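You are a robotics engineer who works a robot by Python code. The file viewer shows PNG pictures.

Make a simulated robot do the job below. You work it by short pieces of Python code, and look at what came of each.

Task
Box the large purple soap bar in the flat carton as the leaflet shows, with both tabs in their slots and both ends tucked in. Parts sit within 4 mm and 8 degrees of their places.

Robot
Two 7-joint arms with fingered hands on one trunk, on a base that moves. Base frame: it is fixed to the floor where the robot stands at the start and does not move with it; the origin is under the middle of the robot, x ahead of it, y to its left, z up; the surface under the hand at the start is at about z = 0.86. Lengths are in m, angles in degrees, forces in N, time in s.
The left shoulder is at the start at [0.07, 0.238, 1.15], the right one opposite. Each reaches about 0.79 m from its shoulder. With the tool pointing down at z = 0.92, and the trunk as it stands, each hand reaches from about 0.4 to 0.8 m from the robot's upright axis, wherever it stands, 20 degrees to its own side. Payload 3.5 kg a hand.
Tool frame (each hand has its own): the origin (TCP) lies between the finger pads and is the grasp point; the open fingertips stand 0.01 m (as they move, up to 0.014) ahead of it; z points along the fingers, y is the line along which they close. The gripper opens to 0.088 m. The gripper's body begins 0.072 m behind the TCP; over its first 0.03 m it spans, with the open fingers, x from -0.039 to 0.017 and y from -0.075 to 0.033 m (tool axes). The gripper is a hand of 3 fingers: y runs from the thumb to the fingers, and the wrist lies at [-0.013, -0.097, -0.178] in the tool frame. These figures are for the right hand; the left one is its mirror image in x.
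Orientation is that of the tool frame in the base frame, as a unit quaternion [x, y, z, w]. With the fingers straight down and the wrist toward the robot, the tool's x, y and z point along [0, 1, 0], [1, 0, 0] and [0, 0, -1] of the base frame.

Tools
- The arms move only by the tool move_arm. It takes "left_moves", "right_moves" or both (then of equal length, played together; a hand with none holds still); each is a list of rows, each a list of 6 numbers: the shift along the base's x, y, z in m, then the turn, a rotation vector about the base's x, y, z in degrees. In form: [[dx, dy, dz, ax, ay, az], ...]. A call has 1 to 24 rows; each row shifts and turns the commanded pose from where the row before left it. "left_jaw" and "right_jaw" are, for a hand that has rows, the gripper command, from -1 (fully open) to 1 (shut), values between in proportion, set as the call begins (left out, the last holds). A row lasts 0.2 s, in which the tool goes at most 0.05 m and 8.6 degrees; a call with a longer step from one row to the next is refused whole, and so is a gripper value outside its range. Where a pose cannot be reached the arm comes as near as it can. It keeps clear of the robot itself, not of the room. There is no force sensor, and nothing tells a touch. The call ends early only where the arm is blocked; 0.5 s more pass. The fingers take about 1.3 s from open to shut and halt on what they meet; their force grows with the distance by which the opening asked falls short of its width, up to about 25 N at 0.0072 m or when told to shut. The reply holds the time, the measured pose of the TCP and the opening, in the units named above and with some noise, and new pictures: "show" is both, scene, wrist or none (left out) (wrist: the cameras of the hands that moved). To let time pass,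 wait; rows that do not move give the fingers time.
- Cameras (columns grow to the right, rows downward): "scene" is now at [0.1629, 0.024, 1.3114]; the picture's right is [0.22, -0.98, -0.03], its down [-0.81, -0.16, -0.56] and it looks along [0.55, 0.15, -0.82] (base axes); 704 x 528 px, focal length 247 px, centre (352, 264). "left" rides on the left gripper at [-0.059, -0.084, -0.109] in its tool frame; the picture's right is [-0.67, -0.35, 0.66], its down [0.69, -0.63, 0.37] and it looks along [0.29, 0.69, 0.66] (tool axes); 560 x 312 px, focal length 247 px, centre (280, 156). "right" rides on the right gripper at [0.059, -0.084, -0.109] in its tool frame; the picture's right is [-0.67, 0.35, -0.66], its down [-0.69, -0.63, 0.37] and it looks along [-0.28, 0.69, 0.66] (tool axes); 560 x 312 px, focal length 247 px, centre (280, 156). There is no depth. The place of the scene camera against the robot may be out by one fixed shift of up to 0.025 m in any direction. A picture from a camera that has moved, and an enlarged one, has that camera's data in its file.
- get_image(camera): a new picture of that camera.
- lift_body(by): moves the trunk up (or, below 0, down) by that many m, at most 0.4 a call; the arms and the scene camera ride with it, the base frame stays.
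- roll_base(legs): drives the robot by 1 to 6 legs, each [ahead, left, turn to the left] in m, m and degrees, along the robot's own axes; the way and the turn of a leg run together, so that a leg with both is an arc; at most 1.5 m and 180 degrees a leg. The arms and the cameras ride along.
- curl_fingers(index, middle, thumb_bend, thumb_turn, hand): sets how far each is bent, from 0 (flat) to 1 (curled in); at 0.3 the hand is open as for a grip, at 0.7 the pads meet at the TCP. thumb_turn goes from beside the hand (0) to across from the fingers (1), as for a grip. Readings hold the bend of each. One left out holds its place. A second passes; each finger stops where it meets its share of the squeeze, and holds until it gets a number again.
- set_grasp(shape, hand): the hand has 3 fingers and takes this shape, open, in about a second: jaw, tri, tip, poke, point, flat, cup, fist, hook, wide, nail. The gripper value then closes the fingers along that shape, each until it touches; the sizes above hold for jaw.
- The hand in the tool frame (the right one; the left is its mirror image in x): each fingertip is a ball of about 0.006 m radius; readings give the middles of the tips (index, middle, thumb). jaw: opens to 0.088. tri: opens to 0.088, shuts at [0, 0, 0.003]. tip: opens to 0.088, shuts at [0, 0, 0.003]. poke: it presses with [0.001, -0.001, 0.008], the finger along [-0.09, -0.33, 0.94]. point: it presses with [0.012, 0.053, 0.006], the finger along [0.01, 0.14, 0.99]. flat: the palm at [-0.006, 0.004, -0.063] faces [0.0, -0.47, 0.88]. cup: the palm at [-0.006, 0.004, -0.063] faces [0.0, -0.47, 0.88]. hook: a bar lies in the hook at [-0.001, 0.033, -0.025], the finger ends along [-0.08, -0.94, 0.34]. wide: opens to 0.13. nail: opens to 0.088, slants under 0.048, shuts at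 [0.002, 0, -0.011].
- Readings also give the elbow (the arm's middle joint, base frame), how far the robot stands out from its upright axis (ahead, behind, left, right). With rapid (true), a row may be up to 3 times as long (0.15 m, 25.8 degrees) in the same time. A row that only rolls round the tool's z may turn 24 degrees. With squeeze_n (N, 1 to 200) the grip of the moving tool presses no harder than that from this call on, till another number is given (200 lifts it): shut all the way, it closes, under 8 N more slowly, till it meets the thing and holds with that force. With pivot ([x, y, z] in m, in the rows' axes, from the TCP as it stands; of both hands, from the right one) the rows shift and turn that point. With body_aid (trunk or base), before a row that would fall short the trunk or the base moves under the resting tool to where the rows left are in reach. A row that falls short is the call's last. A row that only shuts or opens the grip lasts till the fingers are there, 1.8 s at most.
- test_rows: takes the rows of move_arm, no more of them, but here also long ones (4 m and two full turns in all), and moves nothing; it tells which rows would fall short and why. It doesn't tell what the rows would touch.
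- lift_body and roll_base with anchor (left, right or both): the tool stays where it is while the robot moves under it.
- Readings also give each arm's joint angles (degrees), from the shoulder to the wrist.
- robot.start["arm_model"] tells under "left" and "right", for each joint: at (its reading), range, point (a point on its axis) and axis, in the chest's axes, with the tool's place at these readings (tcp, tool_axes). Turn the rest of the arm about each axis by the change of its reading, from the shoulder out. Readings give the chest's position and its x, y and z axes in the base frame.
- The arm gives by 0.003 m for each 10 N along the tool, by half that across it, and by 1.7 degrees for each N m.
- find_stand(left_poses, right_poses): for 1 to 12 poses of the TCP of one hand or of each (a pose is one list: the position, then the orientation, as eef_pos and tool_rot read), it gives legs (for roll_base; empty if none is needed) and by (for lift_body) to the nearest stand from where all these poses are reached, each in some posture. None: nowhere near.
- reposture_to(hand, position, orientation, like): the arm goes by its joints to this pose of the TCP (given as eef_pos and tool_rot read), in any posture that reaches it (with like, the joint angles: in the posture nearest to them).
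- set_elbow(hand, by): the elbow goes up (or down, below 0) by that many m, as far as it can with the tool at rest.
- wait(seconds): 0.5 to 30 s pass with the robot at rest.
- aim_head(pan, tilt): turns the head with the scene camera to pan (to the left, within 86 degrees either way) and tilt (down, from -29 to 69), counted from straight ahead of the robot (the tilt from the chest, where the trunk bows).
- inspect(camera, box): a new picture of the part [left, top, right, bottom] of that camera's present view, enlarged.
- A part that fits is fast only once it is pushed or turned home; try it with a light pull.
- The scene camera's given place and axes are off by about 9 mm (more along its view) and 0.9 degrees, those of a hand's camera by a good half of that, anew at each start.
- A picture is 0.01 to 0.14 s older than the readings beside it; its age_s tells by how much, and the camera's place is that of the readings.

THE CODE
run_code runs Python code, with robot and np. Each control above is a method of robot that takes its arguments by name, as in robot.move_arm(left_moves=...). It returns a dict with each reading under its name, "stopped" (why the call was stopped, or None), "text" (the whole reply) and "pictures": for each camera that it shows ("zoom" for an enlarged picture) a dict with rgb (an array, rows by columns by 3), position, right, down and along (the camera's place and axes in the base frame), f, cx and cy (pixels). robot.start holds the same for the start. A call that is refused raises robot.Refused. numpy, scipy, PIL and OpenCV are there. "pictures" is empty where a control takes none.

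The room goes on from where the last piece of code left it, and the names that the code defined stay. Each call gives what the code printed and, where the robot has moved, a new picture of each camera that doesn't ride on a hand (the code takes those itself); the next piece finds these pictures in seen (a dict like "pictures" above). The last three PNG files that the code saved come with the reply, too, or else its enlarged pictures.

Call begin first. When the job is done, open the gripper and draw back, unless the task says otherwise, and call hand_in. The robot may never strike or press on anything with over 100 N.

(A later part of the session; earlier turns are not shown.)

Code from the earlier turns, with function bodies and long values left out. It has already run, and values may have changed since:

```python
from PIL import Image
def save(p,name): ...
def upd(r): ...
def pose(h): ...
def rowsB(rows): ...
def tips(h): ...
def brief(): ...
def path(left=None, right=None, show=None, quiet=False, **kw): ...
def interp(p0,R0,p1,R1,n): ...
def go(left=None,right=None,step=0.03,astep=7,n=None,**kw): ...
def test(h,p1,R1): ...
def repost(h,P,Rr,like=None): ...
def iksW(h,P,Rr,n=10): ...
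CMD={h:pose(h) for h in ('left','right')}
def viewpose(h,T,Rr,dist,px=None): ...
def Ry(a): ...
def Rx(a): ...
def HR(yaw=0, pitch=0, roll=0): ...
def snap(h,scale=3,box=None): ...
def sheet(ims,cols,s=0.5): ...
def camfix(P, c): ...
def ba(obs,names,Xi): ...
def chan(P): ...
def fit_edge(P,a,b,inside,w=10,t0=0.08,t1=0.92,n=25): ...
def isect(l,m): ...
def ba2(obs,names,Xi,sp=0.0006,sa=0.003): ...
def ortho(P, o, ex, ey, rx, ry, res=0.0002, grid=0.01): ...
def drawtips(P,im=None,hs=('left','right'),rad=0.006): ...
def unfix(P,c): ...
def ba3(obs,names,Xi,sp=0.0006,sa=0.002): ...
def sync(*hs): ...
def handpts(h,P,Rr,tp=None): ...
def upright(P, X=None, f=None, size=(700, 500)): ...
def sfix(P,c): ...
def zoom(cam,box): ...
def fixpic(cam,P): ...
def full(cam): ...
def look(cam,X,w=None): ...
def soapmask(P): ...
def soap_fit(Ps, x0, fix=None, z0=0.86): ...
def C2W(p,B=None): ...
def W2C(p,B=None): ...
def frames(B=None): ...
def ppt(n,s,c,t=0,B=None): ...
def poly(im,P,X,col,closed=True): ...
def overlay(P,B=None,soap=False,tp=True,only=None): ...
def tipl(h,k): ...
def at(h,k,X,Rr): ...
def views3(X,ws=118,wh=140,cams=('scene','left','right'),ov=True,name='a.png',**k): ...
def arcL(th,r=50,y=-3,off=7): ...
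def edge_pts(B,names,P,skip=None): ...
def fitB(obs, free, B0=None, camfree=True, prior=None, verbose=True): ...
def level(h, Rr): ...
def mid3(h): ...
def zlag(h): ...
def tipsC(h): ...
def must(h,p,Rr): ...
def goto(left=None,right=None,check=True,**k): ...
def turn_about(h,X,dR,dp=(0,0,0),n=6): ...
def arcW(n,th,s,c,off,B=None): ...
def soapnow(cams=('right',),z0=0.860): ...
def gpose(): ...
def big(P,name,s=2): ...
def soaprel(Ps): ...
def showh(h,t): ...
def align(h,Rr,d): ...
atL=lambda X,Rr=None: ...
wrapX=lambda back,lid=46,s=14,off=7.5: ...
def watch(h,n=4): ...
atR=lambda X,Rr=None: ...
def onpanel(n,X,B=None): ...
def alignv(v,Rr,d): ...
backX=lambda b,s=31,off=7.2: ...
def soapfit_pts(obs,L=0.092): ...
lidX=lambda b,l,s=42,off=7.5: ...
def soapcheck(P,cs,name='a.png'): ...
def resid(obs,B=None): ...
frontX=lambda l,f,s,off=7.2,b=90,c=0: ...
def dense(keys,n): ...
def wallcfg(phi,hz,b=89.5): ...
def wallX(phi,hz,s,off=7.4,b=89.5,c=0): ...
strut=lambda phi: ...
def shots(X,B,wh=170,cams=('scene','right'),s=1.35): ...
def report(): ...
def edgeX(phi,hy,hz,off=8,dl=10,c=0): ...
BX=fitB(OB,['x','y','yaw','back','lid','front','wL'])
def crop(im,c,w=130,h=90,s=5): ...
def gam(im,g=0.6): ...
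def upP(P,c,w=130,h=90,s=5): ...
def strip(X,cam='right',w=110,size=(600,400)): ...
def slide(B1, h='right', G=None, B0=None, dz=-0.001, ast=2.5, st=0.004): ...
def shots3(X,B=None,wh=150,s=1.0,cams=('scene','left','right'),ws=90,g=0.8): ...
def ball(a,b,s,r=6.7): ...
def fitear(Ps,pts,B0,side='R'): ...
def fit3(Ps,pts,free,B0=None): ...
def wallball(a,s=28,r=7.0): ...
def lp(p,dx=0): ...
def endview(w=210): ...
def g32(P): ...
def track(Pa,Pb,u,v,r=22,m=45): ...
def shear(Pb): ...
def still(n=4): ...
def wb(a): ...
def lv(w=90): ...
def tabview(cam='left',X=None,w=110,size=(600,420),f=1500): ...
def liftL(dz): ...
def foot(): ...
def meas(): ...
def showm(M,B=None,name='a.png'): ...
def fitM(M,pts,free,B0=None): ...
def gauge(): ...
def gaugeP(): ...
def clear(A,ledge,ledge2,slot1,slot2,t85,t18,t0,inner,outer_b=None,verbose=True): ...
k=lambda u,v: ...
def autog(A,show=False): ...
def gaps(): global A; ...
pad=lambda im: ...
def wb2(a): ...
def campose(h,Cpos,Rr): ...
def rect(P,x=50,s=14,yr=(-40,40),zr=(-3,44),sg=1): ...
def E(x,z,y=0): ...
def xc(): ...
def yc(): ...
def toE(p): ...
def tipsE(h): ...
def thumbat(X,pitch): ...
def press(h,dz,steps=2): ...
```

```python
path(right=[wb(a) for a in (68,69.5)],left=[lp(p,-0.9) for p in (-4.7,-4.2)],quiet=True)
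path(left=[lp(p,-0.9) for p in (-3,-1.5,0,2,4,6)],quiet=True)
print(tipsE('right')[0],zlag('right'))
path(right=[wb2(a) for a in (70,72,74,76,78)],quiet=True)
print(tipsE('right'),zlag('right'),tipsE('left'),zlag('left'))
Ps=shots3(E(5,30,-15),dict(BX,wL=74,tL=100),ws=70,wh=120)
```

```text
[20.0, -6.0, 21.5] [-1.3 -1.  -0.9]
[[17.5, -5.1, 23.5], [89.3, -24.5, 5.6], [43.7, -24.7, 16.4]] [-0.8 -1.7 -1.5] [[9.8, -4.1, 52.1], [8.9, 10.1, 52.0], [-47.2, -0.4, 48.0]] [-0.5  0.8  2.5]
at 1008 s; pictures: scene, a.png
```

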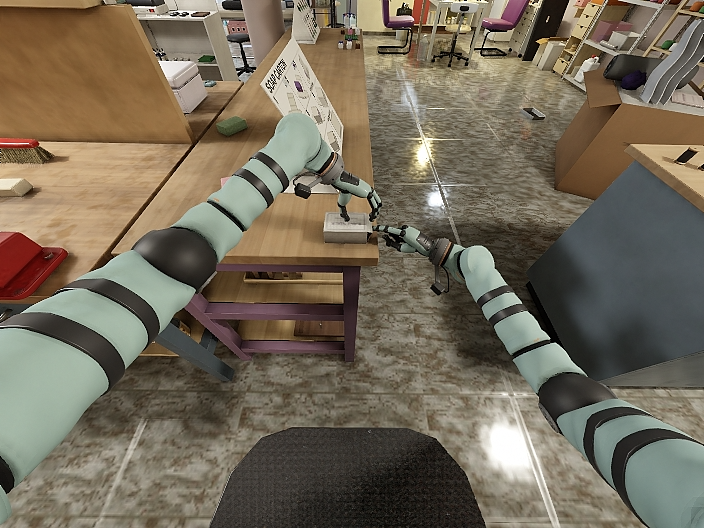

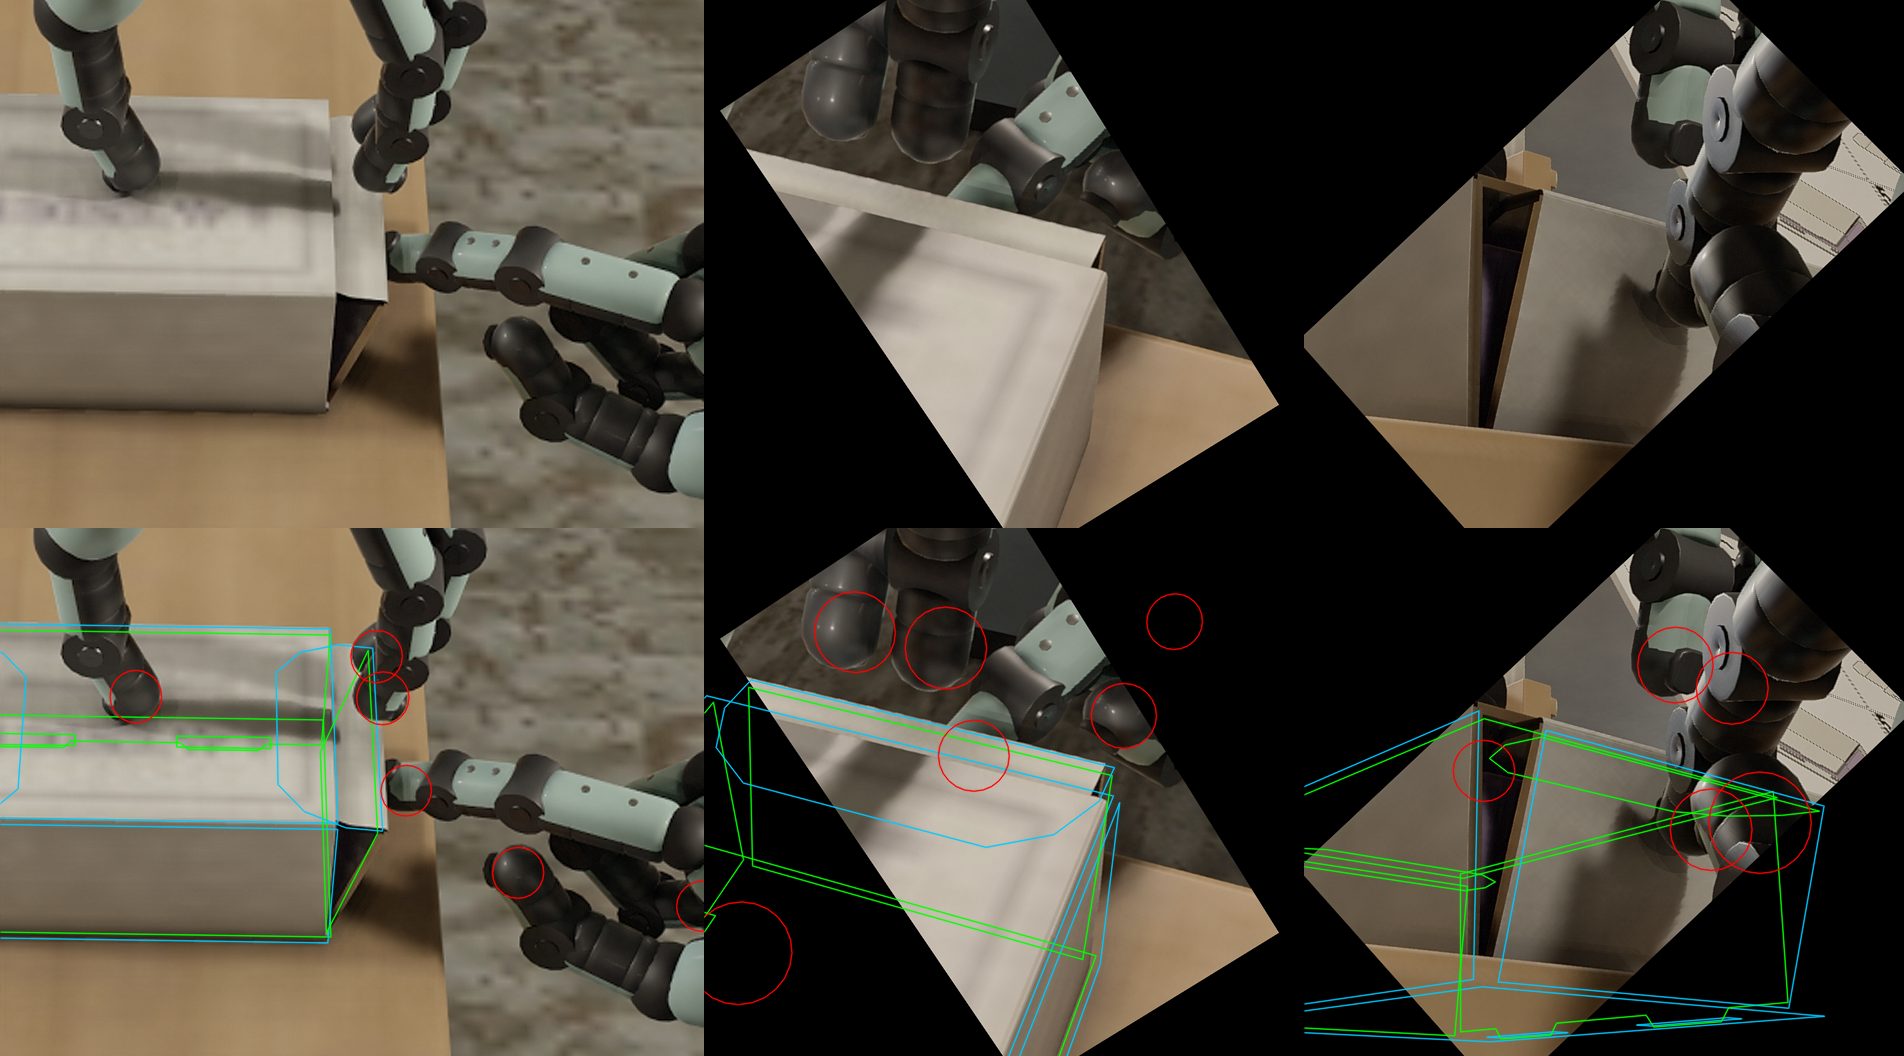

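```python
path(right=[wb2(a) for a in (80,82,84,86)],quiet=True)
print(tipsE('right'),zlag('right'),tipsE('left'),zlag('left'))
Ps=shots3(E(5,30,-15),dict(BX,wL=82,tL=95),ws=70,wh=120)
```

```text
[[11.1, -5.5, 26.6], [84.4, -24.3, 7.6], [38.9, -24.5, 18.3]] [-0.7 -0.6 -1.2] [[9.4, -4.2, 52.7], [8.5, 10.1, 52.6], [-48.3, -0.1, 47.3]] [-0.5  1.2  3.1]
at 1010 s; pictures: scene, a.png
```

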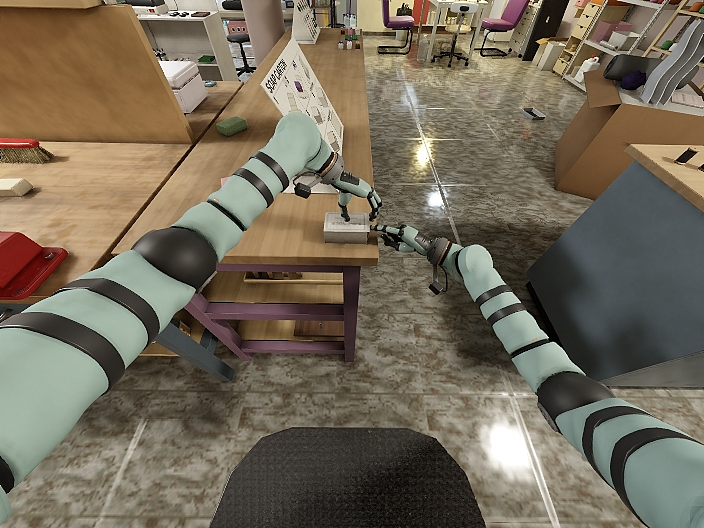

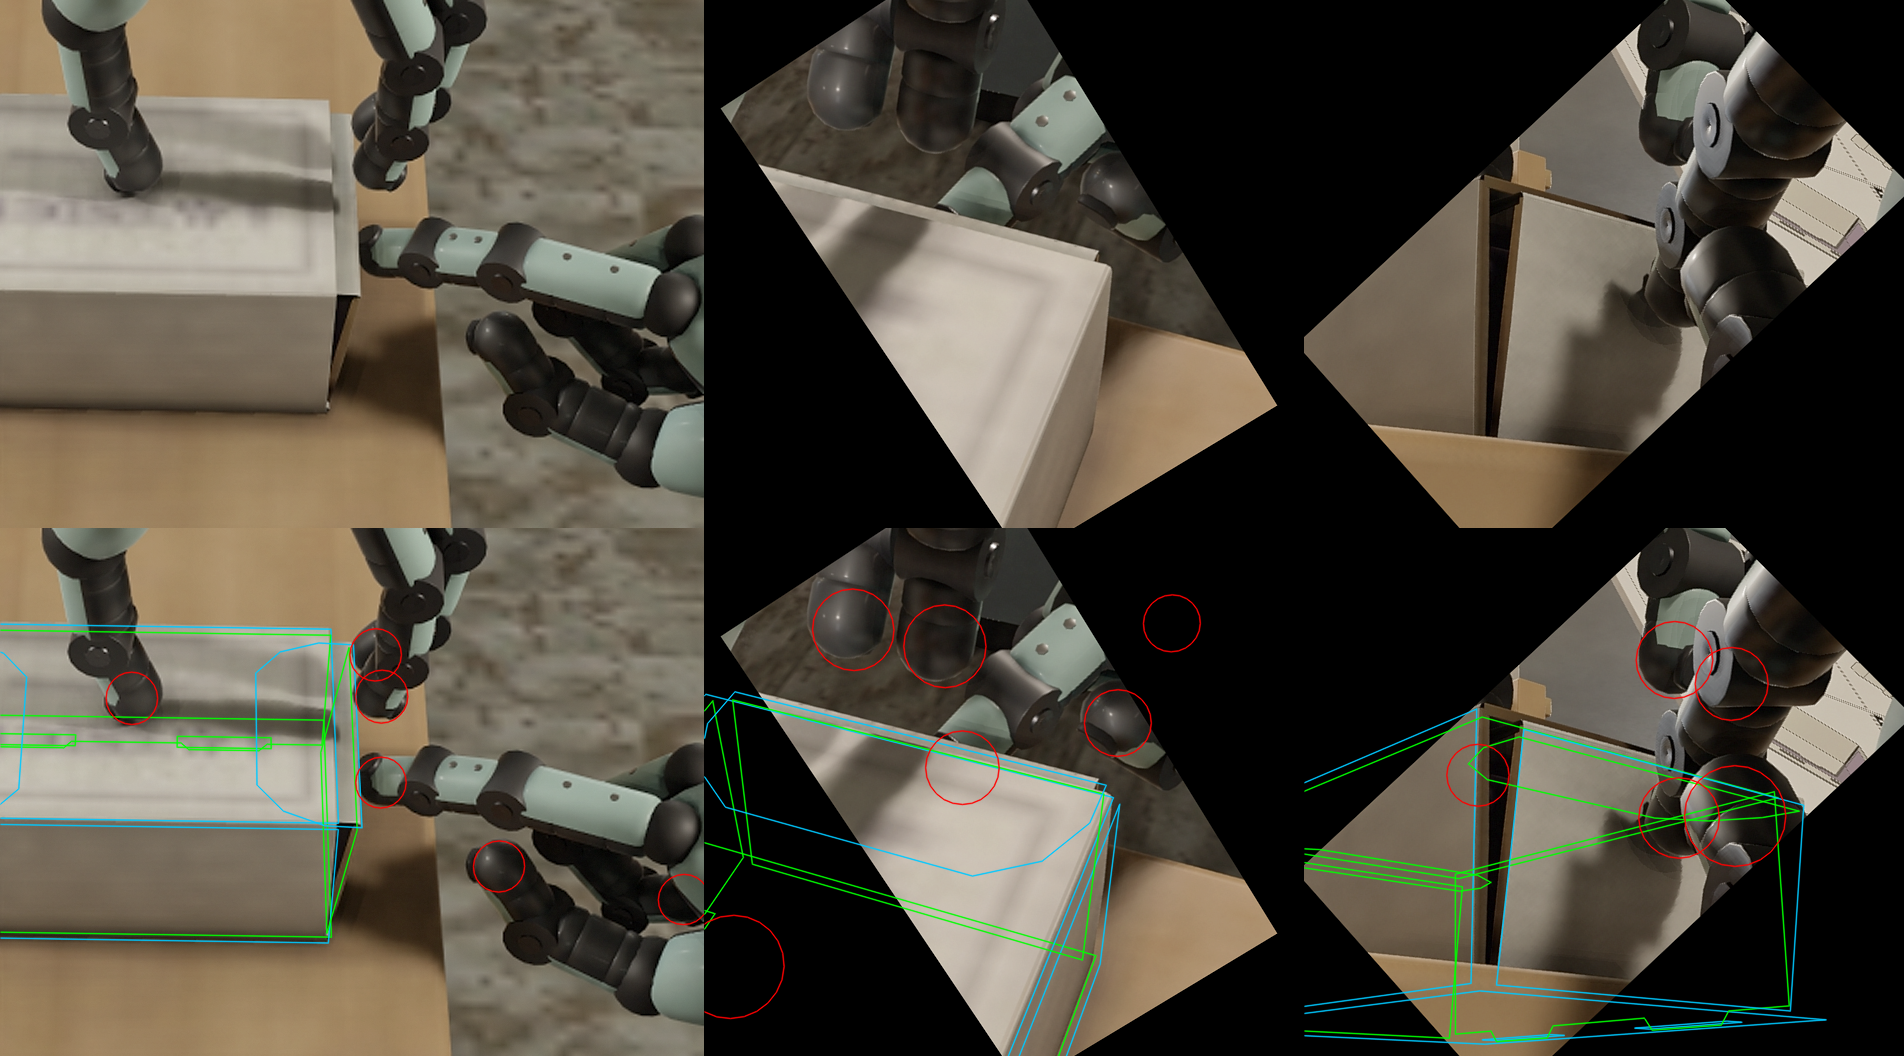

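```python
path(right=[wb2(a) for a in (87.5,89,90.5,91.5)],quiet=True)
print(tipsE('right'),zlag('right'),tipsE('left'),zlag('left'))
Ps=shots3(E(0,30,-15),dict(BX,wL=88,tL=91),ws=60,wh=100)
```

```text
[[9.0, -4.2, 27.5], [82.8, -24.4, 7.6], [37.3, -24.7, 18.3]] [-0.8 -1.6 -2.1] [[9.6, -4.2, 52.7], [8.7, 10.1, 52.6], [-48.1, -0.2, 47.2]] [-0.6  1.   3.1]
at 1011 s; pictures: scene, a.png
```

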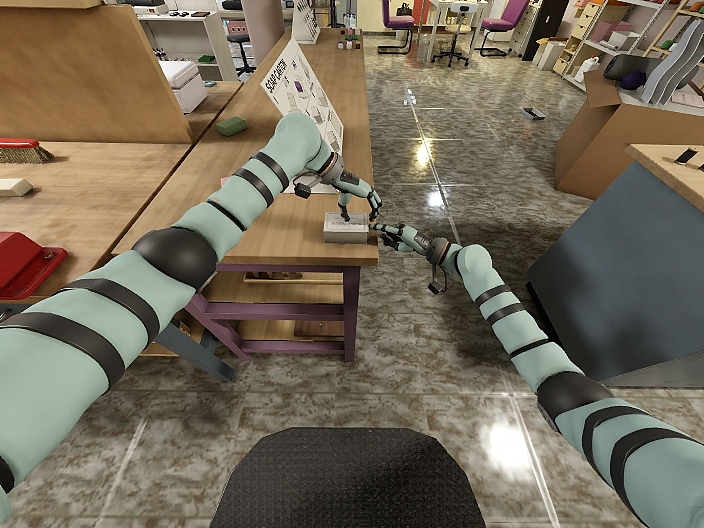

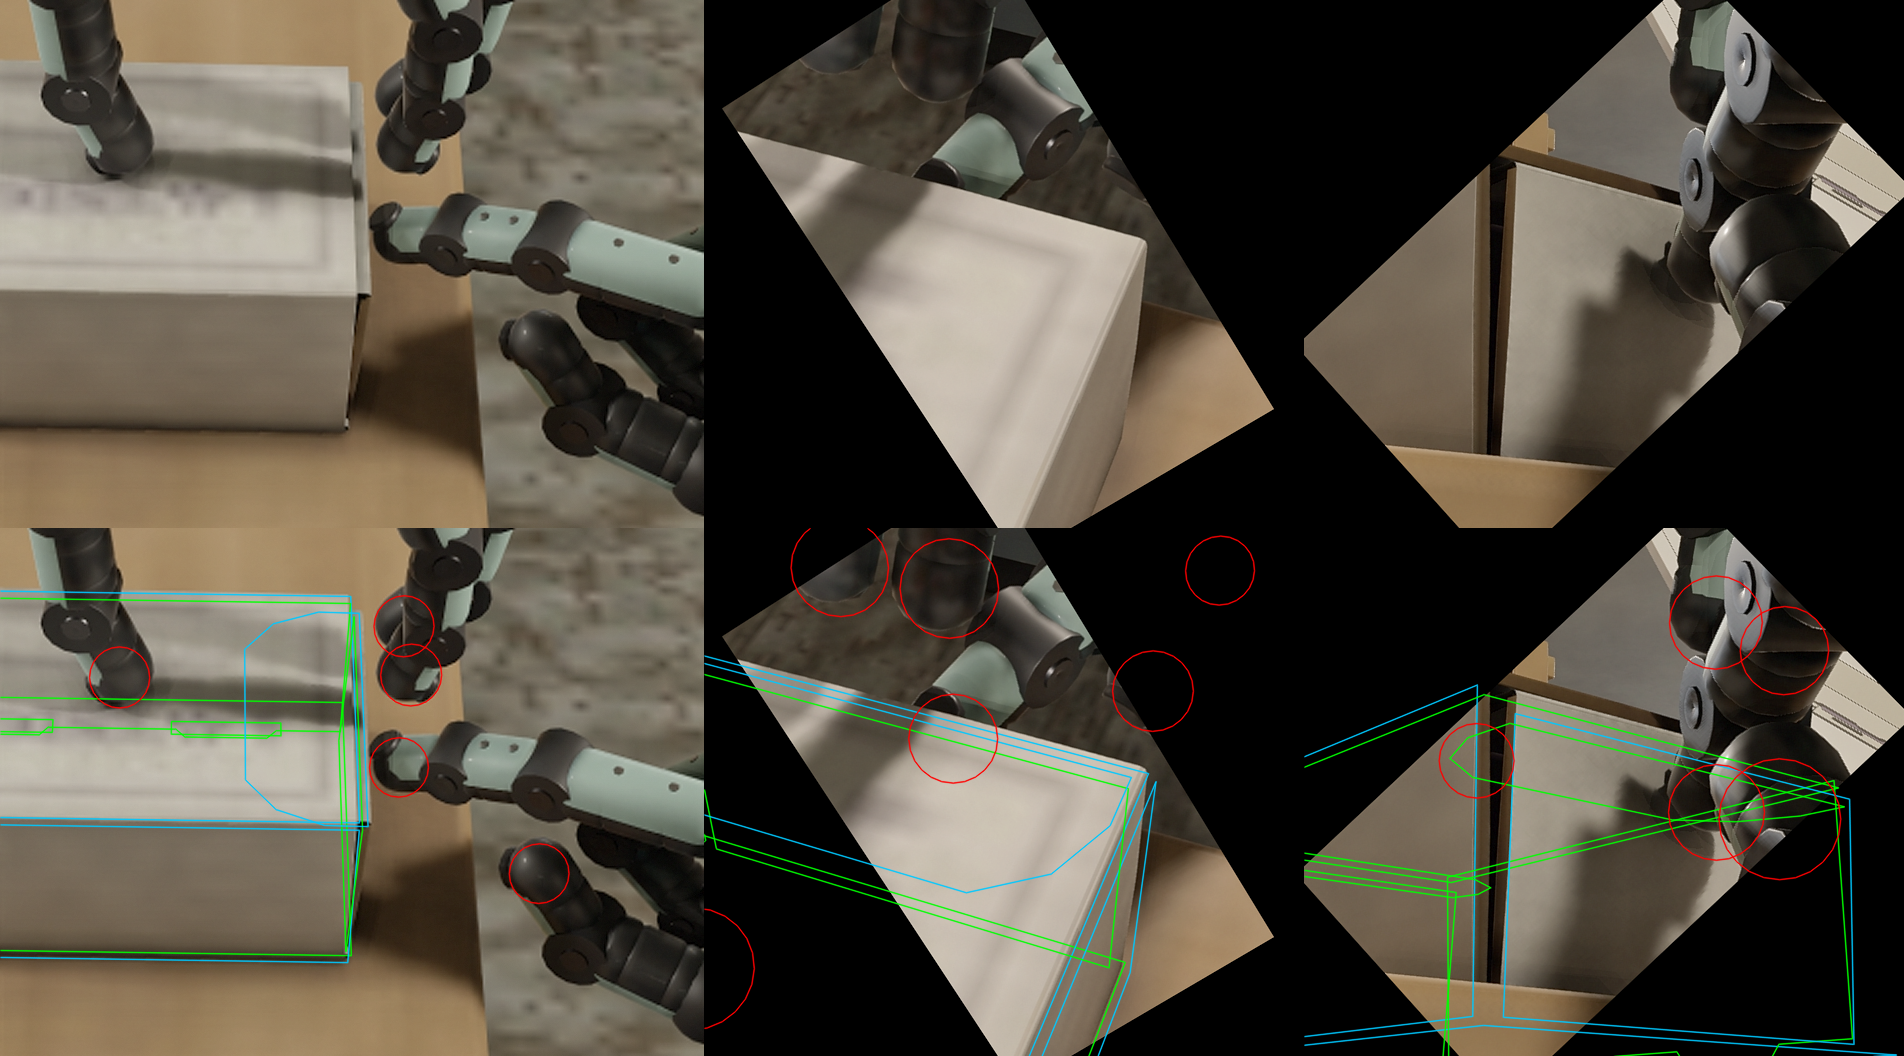

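```python
path(right=[wb2(a) for a in (92.5,93.5,94)],quiet=True)
robot.wait(seconds=0.5)
print(tipsE('right'),zlag('right'),tipsE('left'),zlag('left'))
Ps=shots3(E(0,30,-15),dict(BX,wL=89,tL=91),ws=60,wh=100)
```

```text
[[8.3, -4.8, 28.3], [81.6, -23.6, 8.3], [36.1, -23.7, 19.2]] [ 0.2 -1.5 -1.5] [[9.6, -4.2, 52.3], [8.7, 10.1, 52.2], [-47.9, 0.0, 48.7]] [-0.6  1.   2.7]
at 1012 s; pictures: scene, a.png
```

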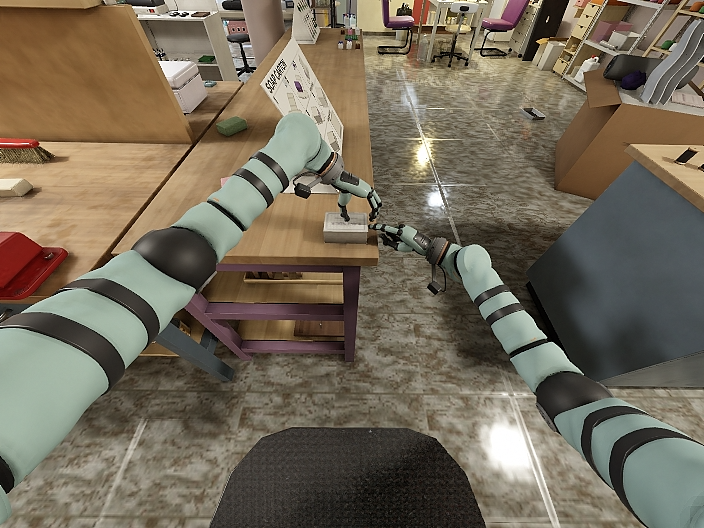

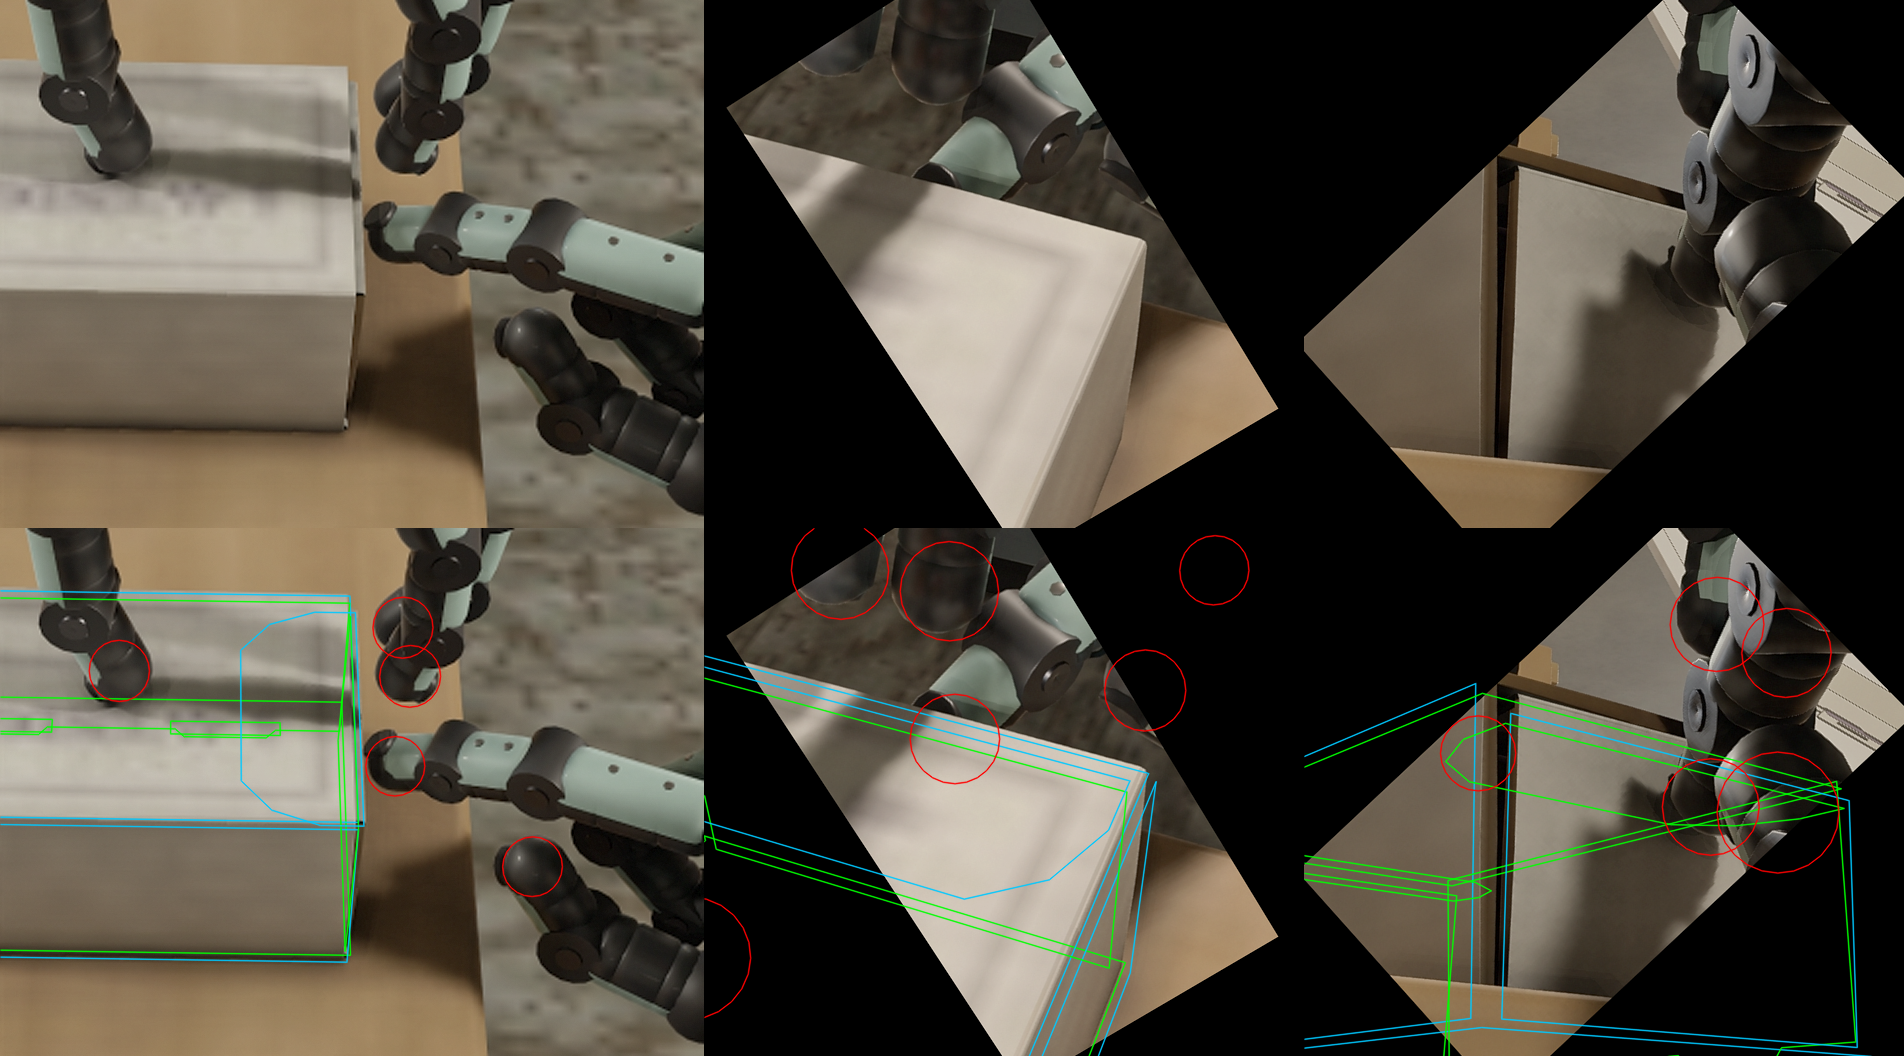

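```python
path(right=[wb2(a) for a in (95,96,96.7)],quiet=True)
robot.wait(seconds=1.0)
print(tipsE('right'),zlag('right'),tipsE('left'),zlag('left'))
Ps=shots3(E(0,30,-15),dict(BX,wL=91,tL=90),ws=60,wh=100)
```

```text
[[8.3, -6.1, 29.1], [81.6, -24.7, 9.1], [36.1, -25.0, 20.0]] [-1.1 -2.8 -0.9] [[9.5, -4.2, 52.3], [8.6, 10.1, 52.2], [-48.0, 0.0, 48.7]] [-0.6  1.1  2.7]
at 1014 s; pictures: scene, a.png
```

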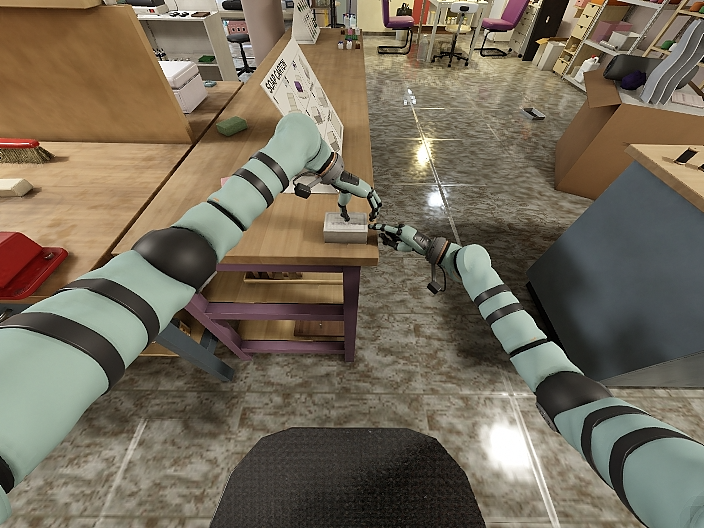

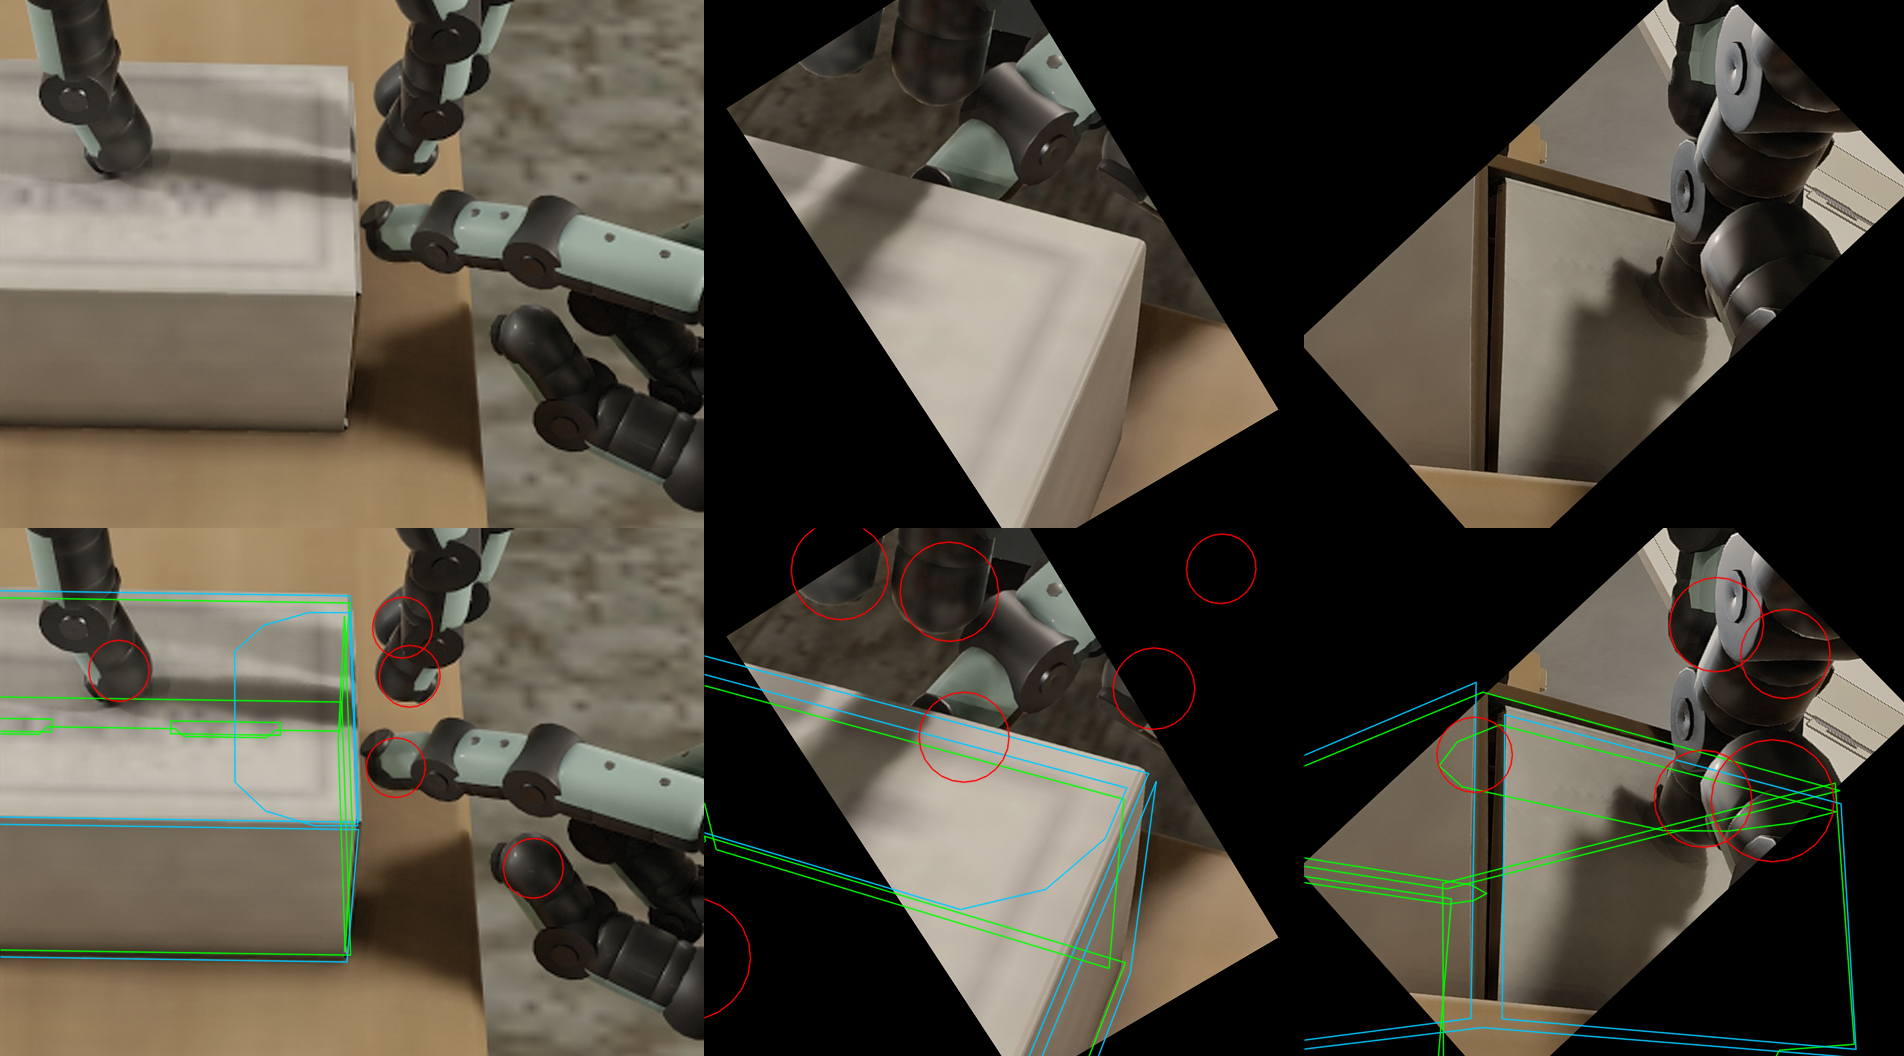

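```python
path(right=[wb2(a) for a in (97.5,98.5,98.8)],quiet=True)
upd(robot.wait(seconds=1.0))
print(tipsE('right'),zlag('right'),tipsE('left'),zlag('left'))
Ps=shots3(E(0,30,-15),dict(BX,wL=91,tL=90),ws=60,wh=100);Image.open('a.png').crop((0,0,1904,528)).save('b.png')
p,Rr=CMD['right']
path(right=[(p+xc()*d/1000,Rr) for d in (1,2,3,4,5,6,7)],quiet=True)
upd(robot.wait(seconds=1.0))
print(tipsE('right'),zlag('right'))
Ps=shots3(E(0,30,-15),dict(BX,wL=91,tL=90),ws=60,wh=100)
```

```text
[[6.9, -3.8, 28.5], [79.9, -24.3, 9.2], [34.4, -24.3, 20.0]] [-0.5 -2.2 -1.1] [[9.4, -4.2, 52.4], [8.5, 10.1, 52.3], [-48.2, 0.1, 48.8]] [-0.5  1.2  2.8]
[[10.1, -5.9, 29.8], [84.6, -24.7, 10.7], [39.0, -24.9, 21.3]] [-1.  -0.   0.2]
at 1019 s; pictures: scene, b.png, a.png
```

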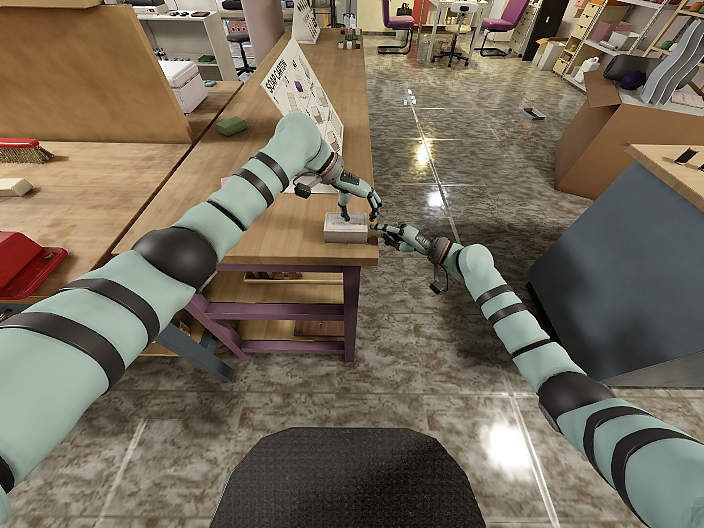

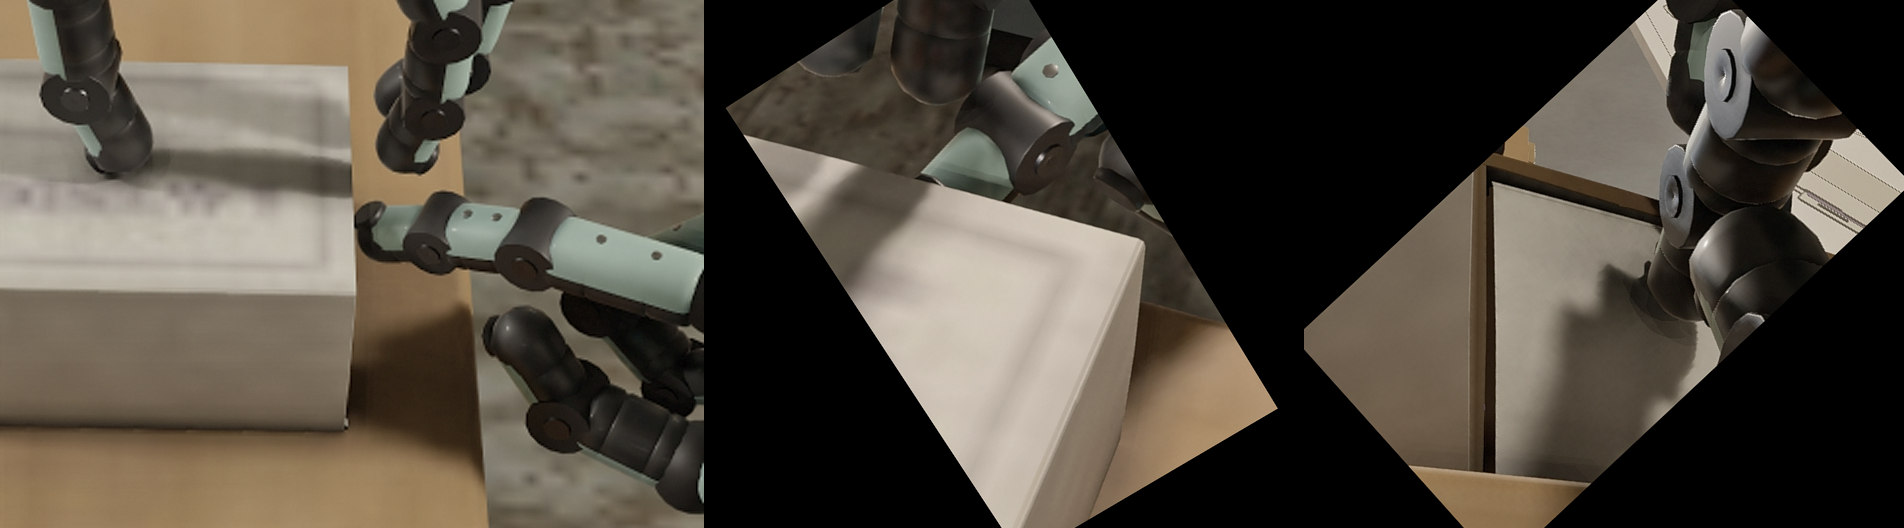

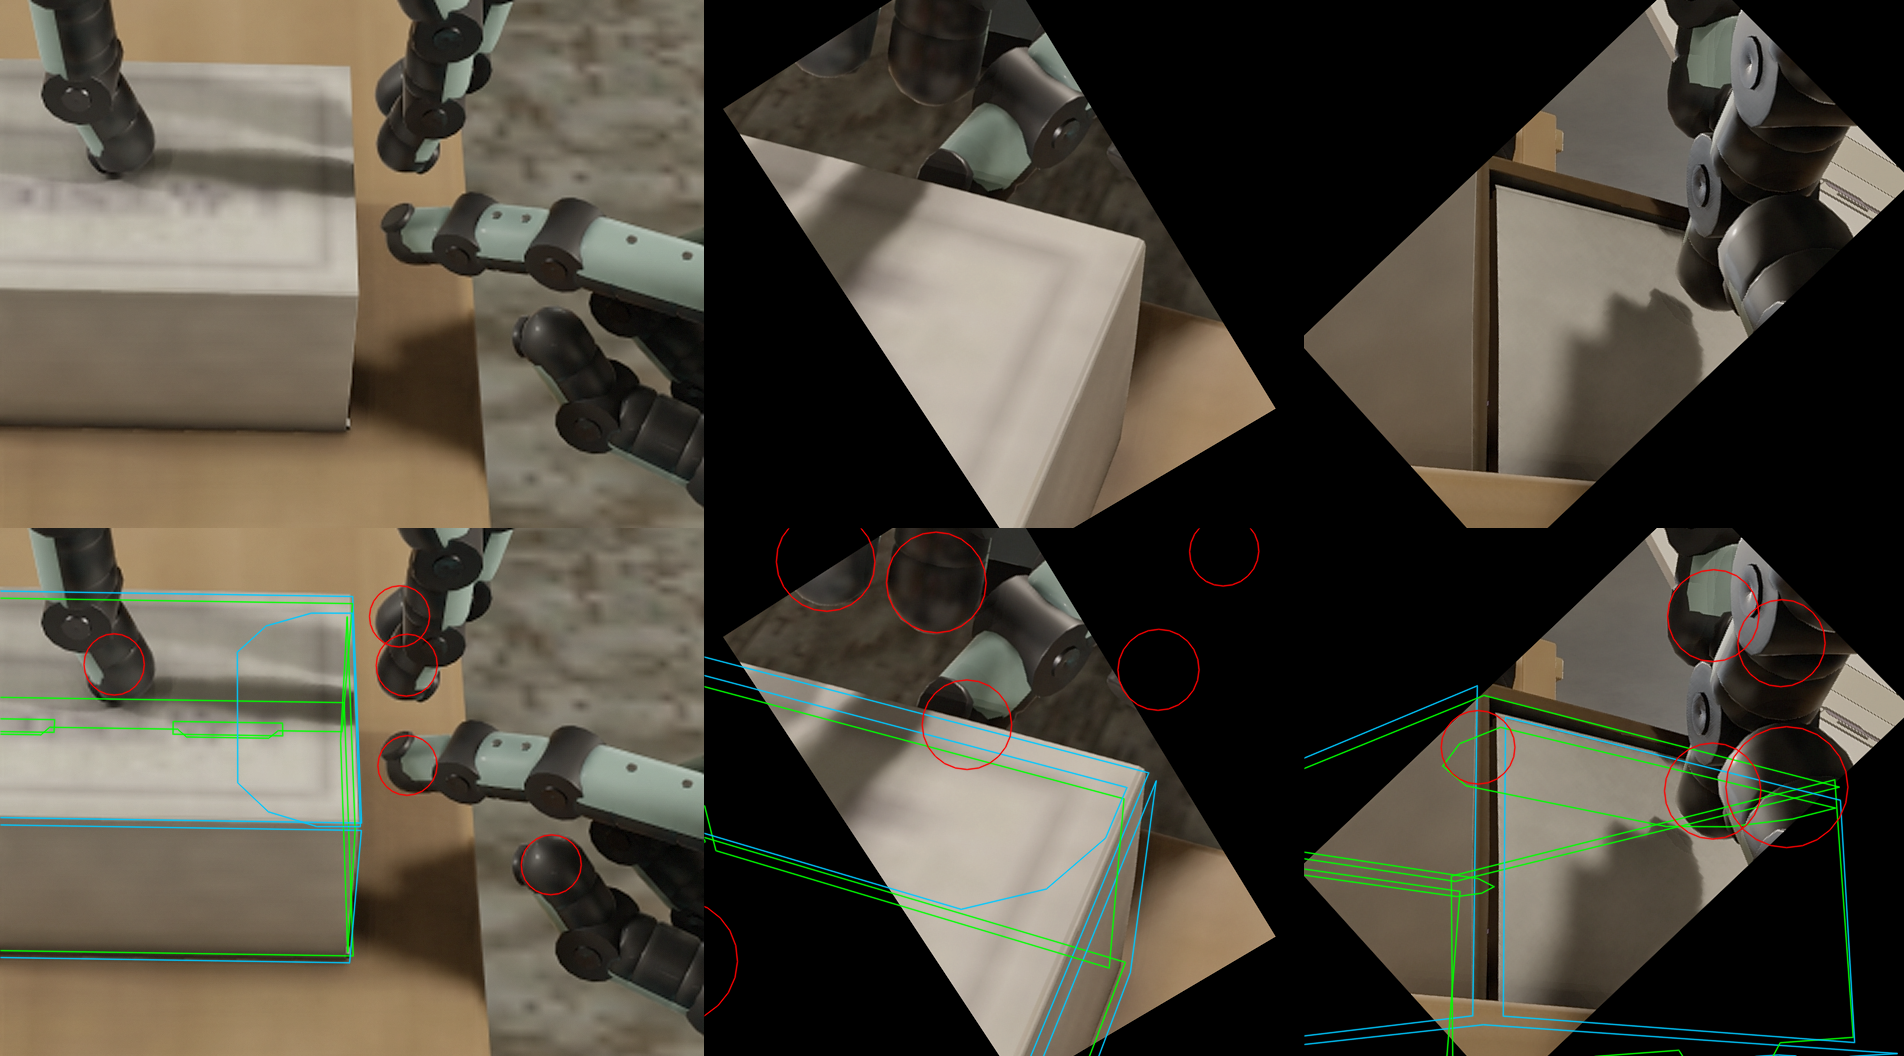

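```python
p,Rr=CMD['right']
go(right=(p+xc()*0.04+np.array([0,0,0.01]),Rr),step=0.008,quiet=True)
p,Rl=CMD['left']
path(left=[(p+np.array([0,0,d/1000]),Rl) for d in (1,2,3,4,5,6,8,10,13,17,22,28,35,45)],quiet=True)
go(left=(CMD['left'][0]+np.array([-0.02,0.10,0.04]),None),quiet=True)
p,Rr=CMD['right'];go(right=(p+np.array([0,0,0.06]),Rr),quiet=True)
BX.update(wL=92,tL=88)
VL={}
for hd,pt,px in [(40,50,None),(65,45,(190,115))]:
    t=viewpose('right',E(0,20,8),HR(hd,pt),0.17,px=px)
    print([toE(t[0]+t[1].apply(tipl('right',k))).round(0) for k in range(3)])
    try: goto(right=t)
    except Exception as e: print(hd,e);continue
    robot.wait(seconds=0.5)
    P=look('right',E(0,20,0),200);VL[hd]=P;print(hd,toE(P['position']).round(1))
save(np.vstack([gam(rect(VL[k],yr=(-46,46),s=18,sg=-1),0.65) for k in VL]),'a.png')
```

```text
[array([47., 55., 84.]), array([111.,  10.,  70.]), array([68., 26., 78.])]
right err mm [ 1.3 -0.8 -0.2]
40 [ 116.4 -100.5   51.6]
[array([20., 63., 58.]), array([97., 50., 50.]), array([51., 46., 55.])]
65 [148.5 -46.9  41.8]
at 1034 s; pictures: scene, a.png
```

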